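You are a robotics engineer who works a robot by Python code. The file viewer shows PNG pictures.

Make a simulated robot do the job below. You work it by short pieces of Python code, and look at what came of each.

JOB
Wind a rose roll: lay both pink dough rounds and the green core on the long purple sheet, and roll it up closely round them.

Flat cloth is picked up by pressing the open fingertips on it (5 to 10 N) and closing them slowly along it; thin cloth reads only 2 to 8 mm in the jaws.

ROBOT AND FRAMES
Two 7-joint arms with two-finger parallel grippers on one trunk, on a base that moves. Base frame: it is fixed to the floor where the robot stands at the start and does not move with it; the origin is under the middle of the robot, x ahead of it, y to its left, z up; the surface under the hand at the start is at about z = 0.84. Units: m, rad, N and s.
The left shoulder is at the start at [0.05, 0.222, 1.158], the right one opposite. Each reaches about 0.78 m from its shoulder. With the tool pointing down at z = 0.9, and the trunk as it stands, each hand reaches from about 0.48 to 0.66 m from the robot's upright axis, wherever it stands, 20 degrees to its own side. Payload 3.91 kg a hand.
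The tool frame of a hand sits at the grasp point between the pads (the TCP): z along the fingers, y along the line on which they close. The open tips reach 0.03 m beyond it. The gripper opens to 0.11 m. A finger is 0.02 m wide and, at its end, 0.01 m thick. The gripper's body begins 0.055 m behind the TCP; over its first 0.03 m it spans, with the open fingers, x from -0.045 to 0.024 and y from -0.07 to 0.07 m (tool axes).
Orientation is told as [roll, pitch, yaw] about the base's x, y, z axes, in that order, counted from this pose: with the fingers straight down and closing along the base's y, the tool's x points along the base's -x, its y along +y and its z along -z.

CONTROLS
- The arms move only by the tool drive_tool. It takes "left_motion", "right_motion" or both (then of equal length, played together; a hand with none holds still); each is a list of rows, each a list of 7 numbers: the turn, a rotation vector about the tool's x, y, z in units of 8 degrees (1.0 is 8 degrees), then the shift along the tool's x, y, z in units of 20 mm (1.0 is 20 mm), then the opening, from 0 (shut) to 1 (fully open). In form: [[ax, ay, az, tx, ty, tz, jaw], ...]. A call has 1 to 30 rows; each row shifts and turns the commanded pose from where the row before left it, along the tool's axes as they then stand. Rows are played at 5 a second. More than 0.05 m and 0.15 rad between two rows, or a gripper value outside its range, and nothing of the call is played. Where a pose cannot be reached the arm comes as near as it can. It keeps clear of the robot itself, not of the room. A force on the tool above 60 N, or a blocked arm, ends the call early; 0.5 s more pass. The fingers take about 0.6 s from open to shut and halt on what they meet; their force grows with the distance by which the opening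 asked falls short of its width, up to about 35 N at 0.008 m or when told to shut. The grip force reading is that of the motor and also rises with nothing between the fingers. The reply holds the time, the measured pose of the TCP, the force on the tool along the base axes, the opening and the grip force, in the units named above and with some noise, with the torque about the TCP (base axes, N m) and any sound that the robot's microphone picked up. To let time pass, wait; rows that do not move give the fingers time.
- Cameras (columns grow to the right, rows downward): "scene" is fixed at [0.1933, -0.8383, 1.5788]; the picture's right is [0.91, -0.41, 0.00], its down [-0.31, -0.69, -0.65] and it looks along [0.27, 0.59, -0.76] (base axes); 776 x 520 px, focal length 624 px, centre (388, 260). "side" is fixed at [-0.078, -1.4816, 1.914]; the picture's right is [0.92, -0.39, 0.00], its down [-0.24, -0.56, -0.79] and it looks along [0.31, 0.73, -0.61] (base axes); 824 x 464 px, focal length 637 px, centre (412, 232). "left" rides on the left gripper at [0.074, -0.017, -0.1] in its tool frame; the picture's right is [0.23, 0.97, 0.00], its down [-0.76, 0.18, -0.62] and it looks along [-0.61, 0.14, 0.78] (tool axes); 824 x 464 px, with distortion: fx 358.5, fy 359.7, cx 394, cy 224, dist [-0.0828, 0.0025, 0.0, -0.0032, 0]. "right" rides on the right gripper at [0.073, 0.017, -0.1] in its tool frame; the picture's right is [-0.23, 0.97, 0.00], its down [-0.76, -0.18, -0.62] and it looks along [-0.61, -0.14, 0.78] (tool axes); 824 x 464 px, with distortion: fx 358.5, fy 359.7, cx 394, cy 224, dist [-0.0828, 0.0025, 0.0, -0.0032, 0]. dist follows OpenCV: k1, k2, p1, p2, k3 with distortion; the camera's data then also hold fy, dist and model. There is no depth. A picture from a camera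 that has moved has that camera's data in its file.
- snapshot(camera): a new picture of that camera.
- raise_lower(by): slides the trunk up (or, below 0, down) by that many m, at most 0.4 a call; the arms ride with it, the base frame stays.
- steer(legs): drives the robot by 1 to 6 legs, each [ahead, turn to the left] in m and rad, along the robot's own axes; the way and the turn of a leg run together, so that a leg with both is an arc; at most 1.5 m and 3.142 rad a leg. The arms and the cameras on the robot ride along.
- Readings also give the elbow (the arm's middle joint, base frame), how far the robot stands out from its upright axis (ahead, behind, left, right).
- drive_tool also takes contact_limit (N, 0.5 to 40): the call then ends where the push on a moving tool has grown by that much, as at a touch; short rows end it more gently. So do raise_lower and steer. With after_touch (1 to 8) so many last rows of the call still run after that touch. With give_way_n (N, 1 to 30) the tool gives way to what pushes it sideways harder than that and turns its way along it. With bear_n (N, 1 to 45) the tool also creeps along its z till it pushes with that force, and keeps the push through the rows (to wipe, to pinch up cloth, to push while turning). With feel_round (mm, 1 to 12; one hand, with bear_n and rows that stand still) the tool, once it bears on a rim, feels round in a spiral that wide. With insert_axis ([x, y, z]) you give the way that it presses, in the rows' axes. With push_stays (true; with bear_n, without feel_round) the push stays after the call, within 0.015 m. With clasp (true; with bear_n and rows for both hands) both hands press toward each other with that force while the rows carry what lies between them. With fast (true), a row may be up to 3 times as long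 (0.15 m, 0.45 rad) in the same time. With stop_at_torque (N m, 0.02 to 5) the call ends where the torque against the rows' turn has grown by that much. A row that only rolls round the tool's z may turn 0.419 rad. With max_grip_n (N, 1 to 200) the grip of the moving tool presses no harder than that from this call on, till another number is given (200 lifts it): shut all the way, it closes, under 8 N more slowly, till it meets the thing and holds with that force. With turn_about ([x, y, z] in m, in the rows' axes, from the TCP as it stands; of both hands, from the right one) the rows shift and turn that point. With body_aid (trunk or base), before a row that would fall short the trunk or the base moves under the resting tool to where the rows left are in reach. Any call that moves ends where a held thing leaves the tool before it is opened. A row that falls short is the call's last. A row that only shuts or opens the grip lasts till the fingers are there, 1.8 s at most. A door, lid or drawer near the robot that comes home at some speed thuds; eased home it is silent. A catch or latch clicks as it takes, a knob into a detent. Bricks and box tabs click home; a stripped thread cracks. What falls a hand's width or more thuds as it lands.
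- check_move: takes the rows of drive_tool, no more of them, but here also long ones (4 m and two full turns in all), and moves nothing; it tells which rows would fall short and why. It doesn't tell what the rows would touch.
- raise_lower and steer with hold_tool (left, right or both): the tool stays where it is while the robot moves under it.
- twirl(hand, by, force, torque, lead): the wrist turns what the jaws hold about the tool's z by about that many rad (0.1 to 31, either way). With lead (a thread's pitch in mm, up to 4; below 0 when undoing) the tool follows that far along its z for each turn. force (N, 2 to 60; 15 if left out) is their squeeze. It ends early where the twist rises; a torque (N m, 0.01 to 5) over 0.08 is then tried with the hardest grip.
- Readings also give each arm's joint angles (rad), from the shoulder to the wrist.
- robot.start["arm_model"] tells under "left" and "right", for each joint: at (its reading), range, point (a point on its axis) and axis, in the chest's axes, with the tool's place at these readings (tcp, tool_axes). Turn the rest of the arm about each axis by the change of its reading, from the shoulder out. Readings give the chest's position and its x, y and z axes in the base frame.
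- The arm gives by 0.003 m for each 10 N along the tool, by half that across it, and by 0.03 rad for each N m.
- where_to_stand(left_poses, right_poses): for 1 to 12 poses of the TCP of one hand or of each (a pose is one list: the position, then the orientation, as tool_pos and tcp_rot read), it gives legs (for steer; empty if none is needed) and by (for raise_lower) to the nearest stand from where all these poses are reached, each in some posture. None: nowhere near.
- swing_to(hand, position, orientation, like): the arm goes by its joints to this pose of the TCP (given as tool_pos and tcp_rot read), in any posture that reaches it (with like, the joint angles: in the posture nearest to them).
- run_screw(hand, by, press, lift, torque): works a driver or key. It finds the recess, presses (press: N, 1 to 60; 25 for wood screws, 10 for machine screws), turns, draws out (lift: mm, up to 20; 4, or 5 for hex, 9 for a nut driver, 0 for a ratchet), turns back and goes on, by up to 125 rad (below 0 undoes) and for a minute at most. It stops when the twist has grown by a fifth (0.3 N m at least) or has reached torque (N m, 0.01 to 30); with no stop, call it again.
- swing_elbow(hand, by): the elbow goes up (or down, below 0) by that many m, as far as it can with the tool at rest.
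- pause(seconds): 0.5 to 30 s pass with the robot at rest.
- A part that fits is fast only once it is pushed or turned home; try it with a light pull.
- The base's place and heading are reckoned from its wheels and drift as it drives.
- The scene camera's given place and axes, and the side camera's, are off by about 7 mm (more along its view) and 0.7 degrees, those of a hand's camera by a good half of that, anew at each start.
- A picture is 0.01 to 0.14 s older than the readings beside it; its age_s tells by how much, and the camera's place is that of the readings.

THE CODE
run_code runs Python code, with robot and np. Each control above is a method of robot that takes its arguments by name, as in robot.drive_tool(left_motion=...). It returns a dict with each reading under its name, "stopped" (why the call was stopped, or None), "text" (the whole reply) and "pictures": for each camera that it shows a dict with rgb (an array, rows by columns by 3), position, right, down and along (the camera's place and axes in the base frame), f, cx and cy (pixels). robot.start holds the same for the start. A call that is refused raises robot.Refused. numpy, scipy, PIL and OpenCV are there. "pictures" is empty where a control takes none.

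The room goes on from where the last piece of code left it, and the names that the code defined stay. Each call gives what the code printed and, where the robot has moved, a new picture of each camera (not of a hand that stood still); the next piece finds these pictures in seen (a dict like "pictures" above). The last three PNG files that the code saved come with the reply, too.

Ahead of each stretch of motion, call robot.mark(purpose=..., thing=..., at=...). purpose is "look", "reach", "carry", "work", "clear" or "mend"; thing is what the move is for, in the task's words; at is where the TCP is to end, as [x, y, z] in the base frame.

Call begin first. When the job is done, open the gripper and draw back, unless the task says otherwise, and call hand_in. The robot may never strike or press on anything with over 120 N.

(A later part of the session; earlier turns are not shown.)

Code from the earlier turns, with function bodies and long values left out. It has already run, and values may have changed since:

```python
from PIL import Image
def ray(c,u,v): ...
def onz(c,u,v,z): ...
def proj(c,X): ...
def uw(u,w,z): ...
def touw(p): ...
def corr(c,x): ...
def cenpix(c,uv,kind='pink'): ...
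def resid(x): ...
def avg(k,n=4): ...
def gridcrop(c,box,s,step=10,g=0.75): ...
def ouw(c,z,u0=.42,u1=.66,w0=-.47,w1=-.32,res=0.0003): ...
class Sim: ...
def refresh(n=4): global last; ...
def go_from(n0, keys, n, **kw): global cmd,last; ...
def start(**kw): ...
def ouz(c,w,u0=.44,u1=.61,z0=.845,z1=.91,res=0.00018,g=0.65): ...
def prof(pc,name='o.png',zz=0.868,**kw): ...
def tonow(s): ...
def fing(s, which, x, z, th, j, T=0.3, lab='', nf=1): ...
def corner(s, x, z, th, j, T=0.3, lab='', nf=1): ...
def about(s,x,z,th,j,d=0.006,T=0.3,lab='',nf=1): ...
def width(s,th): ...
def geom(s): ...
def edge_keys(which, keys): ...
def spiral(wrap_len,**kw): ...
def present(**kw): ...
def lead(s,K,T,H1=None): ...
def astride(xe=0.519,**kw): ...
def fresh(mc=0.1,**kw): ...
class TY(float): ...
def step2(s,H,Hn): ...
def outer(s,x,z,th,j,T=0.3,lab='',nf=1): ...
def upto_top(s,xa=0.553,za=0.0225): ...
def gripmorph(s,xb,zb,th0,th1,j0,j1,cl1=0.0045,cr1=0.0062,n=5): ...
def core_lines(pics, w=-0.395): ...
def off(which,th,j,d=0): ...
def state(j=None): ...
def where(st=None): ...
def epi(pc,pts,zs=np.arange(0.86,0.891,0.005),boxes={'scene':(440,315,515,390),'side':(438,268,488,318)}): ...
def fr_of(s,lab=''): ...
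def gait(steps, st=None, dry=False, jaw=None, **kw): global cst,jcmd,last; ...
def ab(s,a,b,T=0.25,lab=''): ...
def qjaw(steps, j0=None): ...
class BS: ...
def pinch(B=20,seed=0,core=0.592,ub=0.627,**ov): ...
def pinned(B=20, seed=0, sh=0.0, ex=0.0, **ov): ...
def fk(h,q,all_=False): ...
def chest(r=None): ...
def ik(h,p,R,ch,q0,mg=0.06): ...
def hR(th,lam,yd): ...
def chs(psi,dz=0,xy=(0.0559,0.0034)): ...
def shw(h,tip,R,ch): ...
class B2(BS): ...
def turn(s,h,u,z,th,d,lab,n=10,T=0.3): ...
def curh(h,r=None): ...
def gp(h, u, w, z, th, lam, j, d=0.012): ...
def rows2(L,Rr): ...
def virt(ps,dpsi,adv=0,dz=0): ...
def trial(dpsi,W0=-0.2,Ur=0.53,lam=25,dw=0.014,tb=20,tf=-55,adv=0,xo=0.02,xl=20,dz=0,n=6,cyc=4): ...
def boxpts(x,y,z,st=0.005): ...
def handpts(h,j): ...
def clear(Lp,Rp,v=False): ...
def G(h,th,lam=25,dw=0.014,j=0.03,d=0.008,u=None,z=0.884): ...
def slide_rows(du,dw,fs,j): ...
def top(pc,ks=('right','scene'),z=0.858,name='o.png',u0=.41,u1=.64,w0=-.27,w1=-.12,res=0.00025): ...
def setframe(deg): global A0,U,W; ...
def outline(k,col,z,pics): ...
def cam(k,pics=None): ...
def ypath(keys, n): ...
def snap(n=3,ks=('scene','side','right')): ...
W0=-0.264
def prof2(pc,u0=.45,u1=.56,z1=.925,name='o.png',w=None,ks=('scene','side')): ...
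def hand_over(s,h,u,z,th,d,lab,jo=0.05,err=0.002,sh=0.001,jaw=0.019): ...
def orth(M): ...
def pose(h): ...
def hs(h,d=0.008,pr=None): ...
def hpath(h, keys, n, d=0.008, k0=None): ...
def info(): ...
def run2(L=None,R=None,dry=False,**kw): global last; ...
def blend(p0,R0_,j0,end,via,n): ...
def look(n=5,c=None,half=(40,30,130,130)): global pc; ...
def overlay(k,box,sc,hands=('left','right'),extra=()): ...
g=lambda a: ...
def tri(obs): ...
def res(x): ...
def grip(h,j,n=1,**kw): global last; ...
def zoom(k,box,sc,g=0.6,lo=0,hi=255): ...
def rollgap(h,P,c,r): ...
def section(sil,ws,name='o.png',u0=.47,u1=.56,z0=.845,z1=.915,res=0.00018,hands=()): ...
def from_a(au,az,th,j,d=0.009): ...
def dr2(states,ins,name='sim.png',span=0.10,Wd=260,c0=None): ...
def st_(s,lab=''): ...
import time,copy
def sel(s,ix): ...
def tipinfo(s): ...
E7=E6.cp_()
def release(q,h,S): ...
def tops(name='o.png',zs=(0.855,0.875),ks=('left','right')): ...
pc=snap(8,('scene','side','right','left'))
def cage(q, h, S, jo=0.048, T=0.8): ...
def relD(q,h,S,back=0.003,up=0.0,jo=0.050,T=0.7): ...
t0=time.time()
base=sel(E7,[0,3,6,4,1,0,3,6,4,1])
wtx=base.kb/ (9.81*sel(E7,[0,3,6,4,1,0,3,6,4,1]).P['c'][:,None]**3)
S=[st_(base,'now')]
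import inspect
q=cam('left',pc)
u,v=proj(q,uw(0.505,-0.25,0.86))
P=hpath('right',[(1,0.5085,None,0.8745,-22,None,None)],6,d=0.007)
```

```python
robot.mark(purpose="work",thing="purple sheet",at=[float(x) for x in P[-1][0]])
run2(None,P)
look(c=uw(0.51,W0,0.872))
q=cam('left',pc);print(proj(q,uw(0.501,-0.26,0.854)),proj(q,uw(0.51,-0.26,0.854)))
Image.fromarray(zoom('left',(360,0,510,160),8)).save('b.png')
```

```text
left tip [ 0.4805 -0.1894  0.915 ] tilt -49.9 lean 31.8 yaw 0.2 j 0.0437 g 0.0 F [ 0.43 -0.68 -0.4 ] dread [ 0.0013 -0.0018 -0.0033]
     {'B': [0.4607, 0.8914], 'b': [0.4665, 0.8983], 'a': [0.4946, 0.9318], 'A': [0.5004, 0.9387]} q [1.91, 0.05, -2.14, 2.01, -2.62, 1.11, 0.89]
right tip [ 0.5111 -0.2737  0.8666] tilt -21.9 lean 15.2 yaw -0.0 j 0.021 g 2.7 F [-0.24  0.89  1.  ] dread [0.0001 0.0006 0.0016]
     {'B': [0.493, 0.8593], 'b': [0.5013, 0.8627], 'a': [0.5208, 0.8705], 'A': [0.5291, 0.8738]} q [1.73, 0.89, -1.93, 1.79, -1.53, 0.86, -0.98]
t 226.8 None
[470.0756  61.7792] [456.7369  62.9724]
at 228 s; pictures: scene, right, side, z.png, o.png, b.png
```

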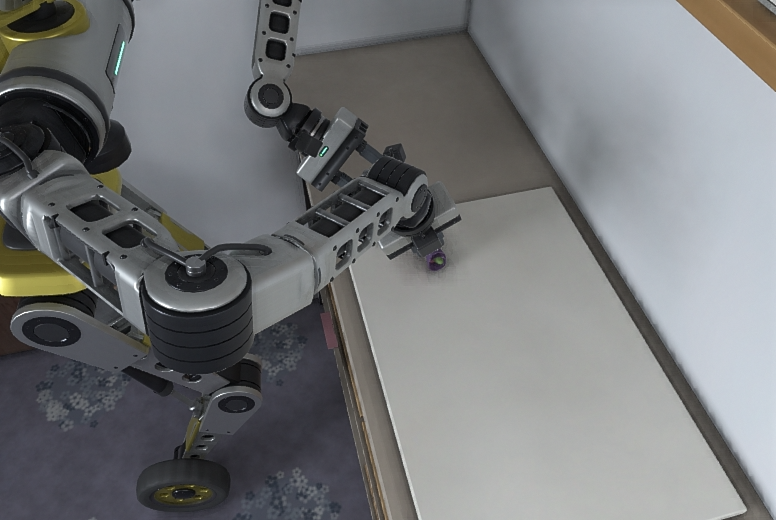

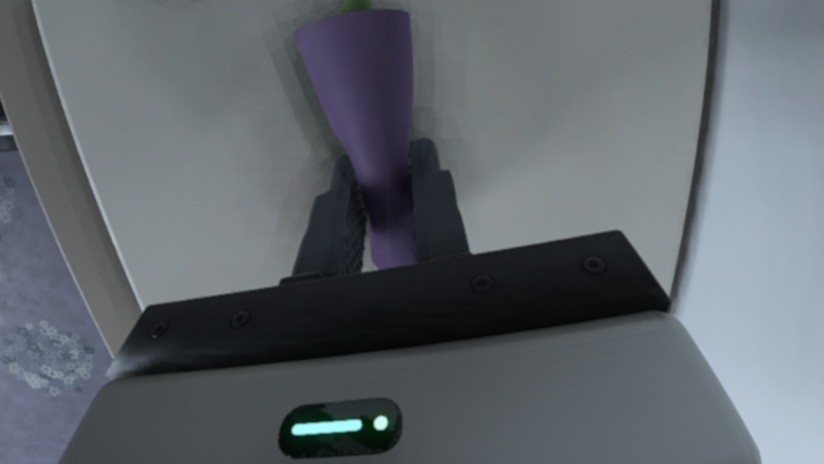

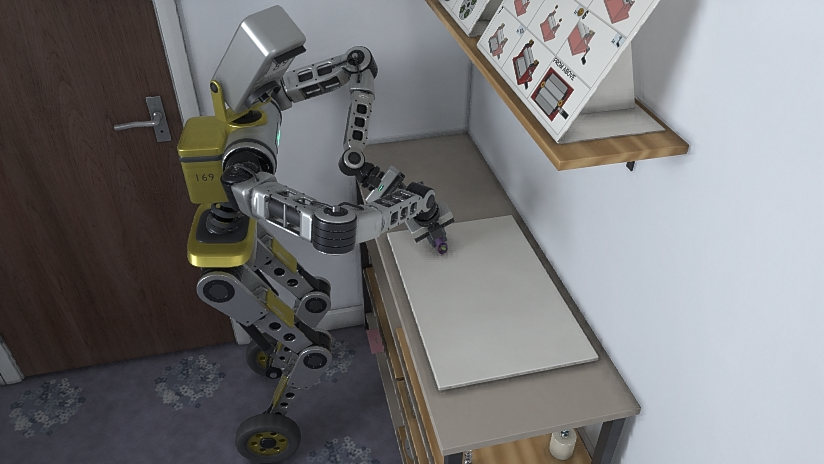

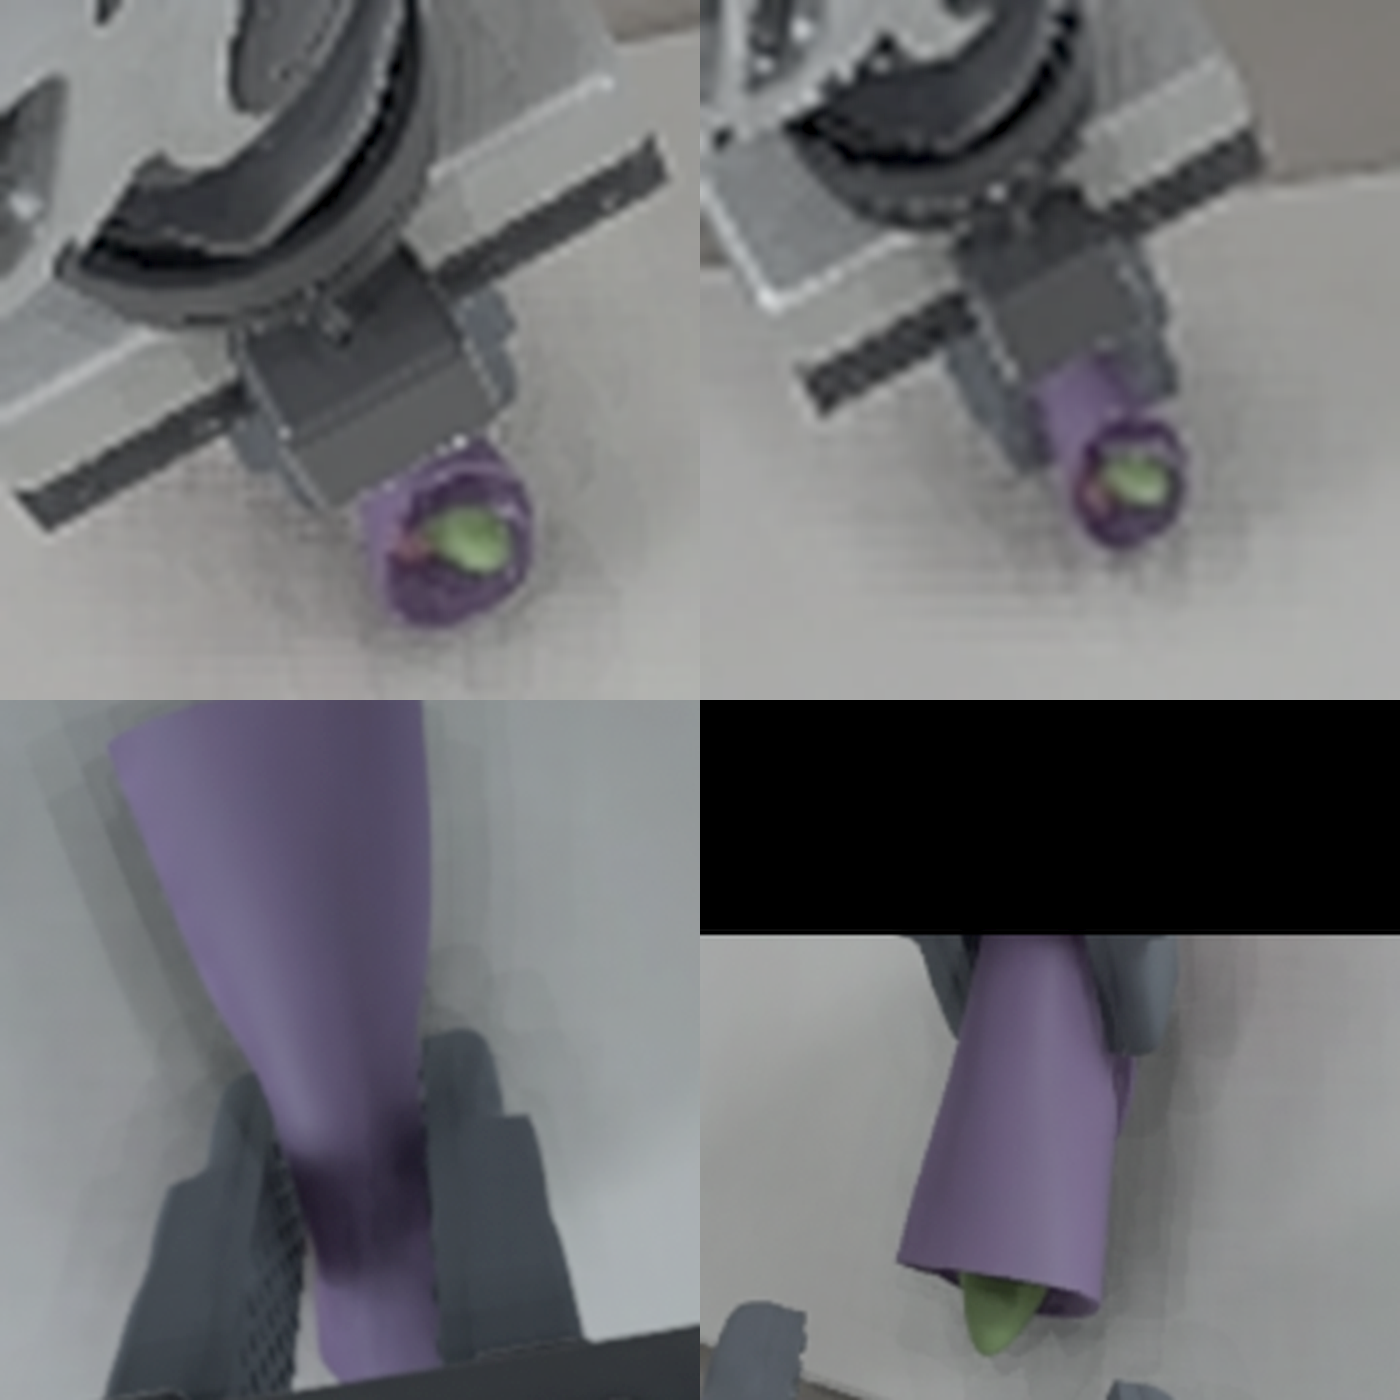

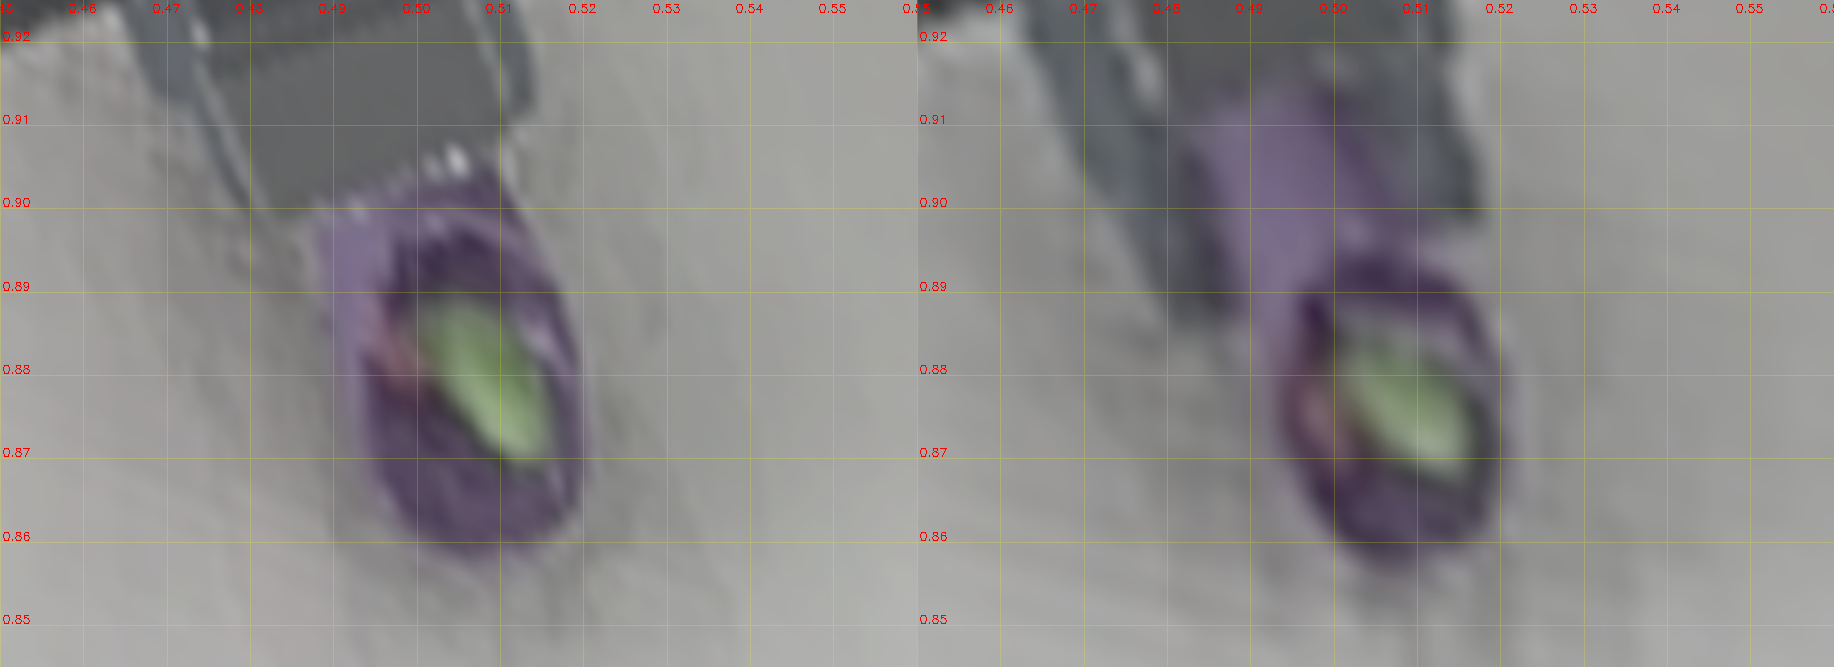

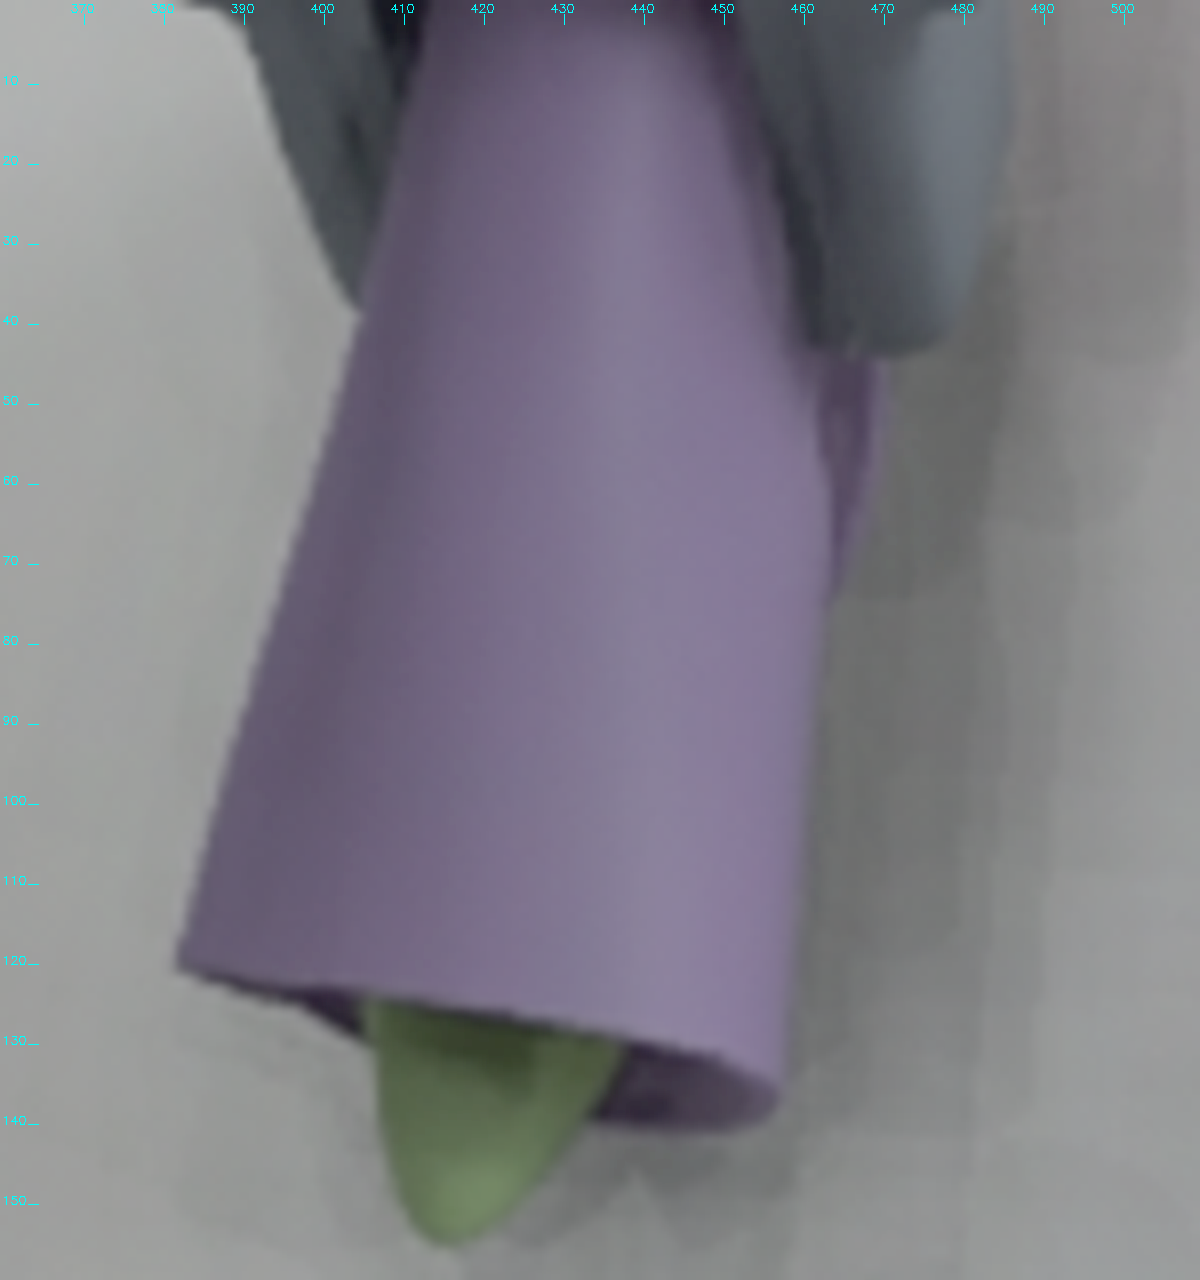

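```python
for n in ('base','E7'):
    s=globals()[n];print(n,s.B,s.N,s.hs,tipinfo(s).round(4),s.c.round(4), s.kb.shape, (s.kb[0]/s.kb[0].max()).round(2)[:14])
    print({k:np.round(v,5).tolist() for k,v in s.P.items()})
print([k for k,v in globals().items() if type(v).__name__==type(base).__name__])
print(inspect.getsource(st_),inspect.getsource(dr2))
q=cam('left',pc)
for px in [(382,120),(457,137),(416,155),(469,55)]:
    for z in (0.855,0.868,0.875):
        print(px,z,touw(bp(q,px,z)).round(4) if 'bp' in globals() else None)
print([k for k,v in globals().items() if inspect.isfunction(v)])
```

```text
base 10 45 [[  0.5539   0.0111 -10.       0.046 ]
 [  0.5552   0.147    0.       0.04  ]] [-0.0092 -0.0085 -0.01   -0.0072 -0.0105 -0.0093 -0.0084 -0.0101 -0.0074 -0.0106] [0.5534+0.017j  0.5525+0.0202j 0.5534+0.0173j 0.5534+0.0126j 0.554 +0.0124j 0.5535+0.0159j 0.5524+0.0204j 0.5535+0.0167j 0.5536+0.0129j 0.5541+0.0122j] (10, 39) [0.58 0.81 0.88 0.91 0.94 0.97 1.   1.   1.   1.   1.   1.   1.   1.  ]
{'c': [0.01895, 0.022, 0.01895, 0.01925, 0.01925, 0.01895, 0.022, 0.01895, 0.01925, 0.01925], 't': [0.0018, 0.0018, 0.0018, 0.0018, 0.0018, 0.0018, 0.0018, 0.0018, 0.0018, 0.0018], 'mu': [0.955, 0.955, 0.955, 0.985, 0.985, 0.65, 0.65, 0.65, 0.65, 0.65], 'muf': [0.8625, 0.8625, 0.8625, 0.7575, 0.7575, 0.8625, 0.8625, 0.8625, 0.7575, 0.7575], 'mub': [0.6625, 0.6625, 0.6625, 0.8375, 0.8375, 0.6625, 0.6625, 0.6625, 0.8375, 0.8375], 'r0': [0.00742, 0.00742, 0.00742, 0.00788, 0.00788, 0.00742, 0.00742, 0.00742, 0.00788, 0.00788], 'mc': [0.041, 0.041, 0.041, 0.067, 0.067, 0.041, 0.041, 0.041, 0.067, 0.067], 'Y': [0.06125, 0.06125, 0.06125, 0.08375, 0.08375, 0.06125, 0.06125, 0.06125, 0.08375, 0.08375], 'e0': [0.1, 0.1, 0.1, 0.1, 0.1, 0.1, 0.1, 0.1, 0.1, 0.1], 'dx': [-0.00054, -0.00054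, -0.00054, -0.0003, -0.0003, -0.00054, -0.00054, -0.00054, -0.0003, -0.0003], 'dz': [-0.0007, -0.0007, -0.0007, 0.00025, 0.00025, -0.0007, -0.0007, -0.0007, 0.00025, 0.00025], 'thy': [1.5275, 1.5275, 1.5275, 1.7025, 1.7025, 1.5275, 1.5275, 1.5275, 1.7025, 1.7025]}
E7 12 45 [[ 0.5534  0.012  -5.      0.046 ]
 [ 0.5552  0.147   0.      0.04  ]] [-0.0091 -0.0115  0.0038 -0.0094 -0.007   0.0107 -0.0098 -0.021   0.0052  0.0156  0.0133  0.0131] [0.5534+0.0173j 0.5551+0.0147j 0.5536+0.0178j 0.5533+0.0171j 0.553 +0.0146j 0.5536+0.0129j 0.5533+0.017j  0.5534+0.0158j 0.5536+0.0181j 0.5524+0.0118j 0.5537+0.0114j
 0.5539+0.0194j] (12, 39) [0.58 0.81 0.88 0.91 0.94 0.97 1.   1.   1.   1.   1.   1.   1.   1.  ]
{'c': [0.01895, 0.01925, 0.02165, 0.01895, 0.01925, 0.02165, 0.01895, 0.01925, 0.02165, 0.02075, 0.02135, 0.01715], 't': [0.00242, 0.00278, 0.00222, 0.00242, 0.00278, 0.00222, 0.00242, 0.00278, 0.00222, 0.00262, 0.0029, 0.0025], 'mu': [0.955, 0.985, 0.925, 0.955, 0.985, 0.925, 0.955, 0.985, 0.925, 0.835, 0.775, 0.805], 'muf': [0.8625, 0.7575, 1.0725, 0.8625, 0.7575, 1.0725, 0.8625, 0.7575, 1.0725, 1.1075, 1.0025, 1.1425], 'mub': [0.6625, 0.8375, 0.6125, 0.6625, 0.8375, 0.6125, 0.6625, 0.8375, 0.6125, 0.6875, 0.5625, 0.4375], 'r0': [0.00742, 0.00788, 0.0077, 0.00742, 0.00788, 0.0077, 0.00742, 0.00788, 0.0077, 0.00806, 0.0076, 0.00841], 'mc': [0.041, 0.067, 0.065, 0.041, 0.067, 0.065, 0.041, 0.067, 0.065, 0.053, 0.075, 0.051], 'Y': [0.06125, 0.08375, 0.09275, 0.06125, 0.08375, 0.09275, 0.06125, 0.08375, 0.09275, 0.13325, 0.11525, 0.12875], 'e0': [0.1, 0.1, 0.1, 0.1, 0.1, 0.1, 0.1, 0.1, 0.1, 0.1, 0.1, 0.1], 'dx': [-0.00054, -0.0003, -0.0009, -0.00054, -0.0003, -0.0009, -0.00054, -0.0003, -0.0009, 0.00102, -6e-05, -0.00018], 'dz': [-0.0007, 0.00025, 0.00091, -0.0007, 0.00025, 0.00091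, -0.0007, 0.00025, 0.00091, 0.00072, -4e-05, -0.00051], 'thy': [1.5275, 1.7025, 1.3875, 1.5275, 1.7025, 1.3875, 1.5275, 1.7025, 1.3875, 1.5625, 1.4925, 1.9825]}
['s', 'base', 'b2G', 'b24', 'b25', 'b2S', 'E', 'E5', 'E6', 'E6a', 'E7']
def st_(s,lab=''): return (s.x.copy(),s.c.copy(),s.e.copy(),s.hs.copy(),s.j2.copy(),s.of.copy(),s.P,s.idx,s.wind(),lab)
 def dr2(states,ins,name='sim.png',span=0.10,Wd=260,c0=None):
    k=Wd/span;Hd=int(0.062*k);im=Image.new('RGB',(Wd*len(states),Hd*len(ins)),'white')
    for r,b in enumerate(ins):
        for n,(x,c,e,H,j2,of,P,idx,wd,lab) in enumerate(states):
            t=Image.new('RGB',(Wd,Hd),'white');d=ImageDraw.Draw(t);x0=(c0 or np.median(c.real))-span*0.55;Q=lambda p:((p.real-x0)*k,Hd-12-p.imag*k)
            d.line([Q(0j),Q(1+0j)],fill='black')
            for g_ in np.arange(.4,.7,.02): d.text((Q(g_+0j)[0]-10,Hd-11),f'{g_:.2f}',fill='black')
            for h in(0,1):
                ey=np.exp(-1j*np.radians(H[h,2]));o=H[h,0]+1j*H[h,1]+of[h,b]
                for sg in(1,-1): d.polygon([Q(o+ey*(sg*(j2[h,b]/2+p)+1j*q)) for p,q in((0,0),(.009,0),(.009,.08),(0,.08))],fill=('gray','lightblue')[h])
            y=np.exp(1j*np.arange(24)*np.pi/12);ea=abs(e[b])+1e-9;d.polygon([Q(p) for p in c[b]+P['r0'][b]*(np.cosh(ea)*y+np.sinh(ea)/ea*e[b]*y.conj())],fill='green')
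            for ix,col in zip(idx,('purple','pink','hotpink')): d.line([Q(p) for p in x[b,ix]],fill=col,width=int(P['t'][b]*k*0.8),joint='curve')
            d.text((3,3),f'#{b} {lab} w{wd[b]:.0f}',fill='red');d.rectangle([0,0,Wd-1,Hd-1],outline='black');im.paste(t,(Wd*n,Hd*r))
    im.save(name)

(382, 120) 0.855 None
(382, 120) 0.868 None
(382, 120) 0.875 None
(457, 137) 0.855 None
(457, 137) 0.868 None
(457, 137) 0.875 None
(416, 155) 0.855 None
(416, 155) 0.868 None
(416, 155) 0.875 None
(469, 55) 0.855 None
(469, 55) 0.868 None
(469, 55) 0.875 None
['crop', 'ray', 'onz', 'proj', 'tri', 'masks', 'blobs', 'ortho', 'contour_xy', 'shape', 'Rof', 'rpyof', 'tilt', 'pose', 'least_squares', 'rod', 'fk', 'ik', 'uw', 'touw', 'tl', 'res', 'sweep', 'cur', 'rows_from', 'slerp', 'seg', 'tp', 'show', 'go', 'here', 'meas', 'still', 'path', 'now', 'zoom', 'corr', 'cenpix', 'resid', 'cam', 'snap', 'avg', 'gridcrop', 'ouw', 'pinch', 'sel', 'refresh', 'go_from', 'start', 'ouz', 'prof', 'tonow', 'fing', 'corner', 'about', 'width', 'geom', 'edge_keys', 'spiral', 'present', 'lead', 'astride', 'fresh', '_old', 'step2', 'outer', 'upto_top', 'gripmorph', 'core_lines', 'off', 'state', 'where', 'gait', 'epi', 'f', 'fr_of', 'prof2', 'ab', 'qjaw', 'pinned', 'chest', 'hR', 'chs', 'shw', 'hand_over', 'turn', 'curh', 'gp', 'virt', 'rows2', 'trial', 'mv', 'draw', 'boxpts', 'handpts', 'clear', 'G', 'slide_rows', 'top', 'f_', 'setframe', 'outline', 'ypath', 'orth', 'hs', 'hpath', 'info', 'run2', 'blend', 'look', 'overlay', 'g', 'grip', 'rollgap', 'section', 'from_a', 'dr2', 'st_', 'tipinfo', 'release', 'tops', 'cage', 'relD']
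at 228 s; pictures: none, as the robot has not moved
```

```python
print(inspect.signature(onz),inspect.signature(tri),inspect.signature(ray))
q=cam('left',pc)
for px in [(382,120),(457,137),(416,155),(469,55)]:
    print(px,[touw(onz(q,*px,z)).round(4).tolist() for z in (0.855,0.868,0.875)])
q=cam('right',pc)
for px in [(294,31),(410,12),(356,2)]:
    print(px,[touw(onz(q,*px,z)).round(4).tolist() for z in (0.868,0.875)])
print(hs('right',0.007))
for th in (-34,-38,-42):
    P=hpath('right',[(1,0.5065,None,0.8742,th,None,None)],7,d=0.007);run2(None,P,dry=True)
tops('t.png')
```

```text
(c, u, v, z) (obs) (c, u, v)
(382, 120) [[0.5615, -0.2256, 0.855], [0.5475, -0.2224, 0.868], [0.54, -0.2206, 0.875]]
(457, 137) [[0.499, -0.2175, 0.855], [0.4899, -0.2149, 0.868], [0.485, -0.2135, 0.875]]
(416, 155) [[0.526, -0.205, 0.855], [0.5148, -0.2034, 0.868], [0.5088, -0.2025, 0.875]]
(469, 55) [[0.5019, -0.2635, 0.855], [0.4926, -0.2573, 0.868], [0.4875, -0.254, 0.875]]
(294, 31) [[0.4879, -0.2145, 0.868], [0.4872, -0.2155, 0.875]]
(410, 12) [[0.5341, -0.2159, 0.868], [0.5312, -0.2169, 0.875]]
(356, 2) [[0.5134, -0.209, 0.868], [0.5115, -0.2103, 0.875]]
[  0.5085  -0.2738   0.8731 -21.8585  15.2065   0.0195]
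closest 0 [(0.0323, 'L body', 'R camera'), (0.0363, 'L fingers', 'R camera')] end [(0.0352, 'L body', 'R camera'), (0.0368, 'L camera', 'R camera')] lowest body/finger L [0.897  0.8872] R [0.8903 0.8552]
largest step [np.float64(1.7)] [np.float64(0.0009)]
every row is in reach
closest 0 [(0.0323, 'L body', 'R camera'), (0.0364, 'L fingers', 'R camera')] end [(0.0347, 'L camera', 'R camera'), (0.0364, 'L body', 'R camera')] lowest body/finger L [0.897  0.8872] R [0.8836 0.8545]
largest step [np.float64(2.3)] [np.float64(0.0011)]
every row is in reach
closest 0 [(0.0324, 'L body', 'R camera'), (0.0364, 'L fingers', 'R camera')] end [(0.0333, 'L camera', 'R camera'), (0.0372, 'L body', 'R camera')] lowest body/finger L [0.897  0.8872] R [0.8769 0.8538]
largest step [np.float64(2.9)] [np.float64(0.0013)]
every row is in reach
at 228 s; pictures: scene, side, t.png
```

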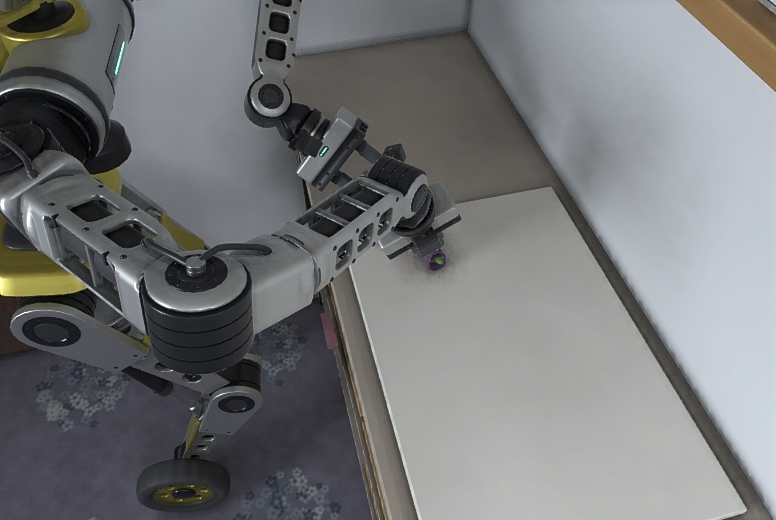

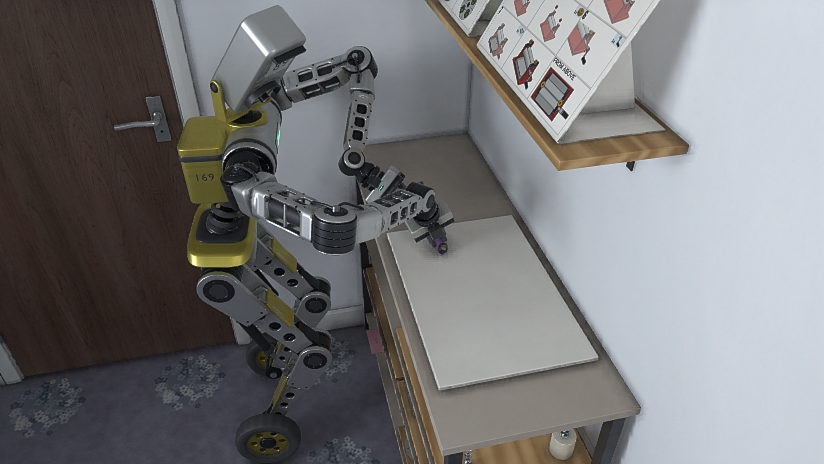

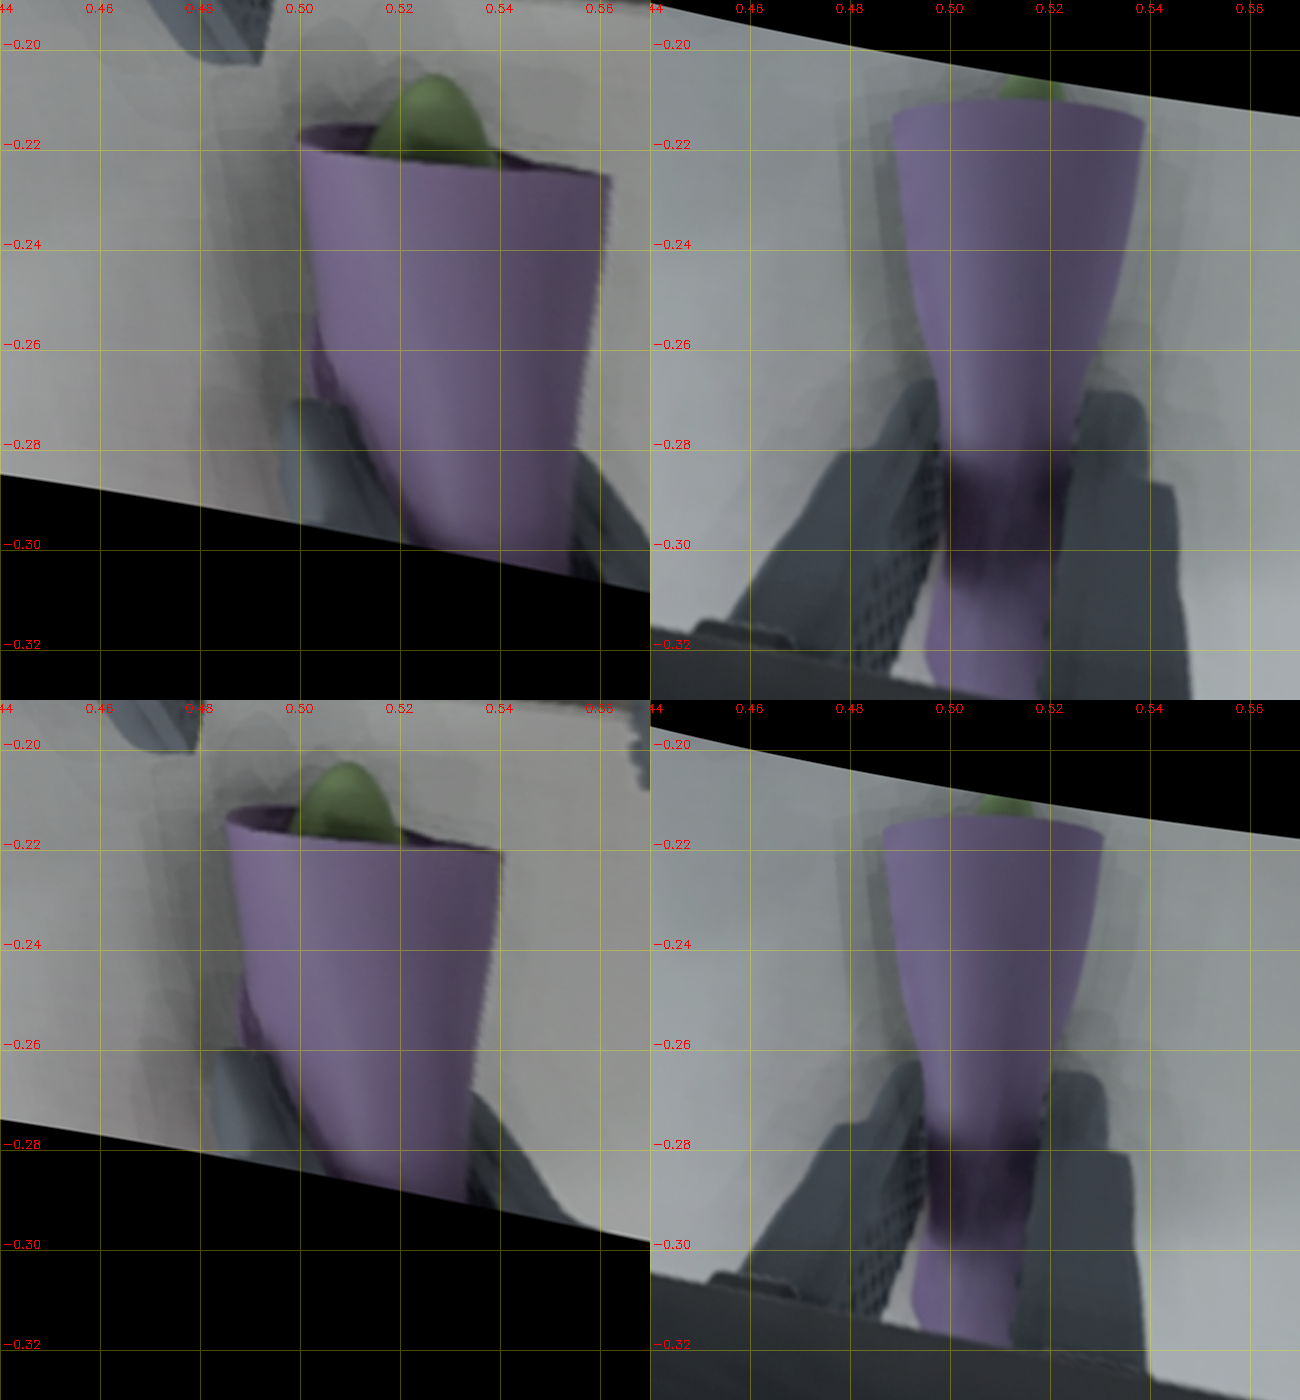

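```python
P=hpath('right',[(1,0.5050,None,0.8746,-37,None,None)],8,d=0.007)
robot.mark(purpose="work",thing="purple sheet",at=[float(x) for x in P[-1][0]])
run2(None,P)
look(c=uw(0.508,W0,0.872))
q=cam('left',pc);print(proj(q,uw(0.501,-0.26,0.854)),proj(q,uw(0.51,-0.26,0.854)));print(hs('right',0.007))
Image.fromarray(zoom('left',(360,0,510,160),8)).save('b.png')
```

```text
left tip [ 0.4806 -0.1894  0.915 ] tilt -49.9 lean 31.8 yaw 0.2 j 0.0437 g 0.0 F [1.09 0.15 0.5 ] dread [ 0.0012 -0.0018 -0.0033]
     {'B': [0.4608, 0.8914], 'b': [0.4665, 0.8983], 'a': [0.4947, 0.9318], 'A': [0.5005, 0.9386]} q [1.91, 0.05, -2.14, 2.01, -2.62, 1.11, 0.89]
right tip [ 0.5096 -0.2741  0.8712] tilt -37.0 lean 15.1 yaw 0.1 j 0.0209 g 3.1 F [ 0.77  0.64 -0.3 ] dread [-0.0006 -0.0004 -0.0012]
     {'B': [0.4941, 0.8595], 'b': [0.5012, 0.8649], 'a': [0.5179, 0.8775], 'A': [0.5251, 0.8829]} q [1.68, 1.02, -1.95, 1.98, -1.96, 0.64, -0.74]
t 229.8 None
[470.4635  61.7927] [457.1106  62.9834]
[  0.5054  -0.2741   0.8768 -37.044   15.1031   0.0195]
at 230 s; pictures: scene, right, side, z.png, o.png, b.png
```

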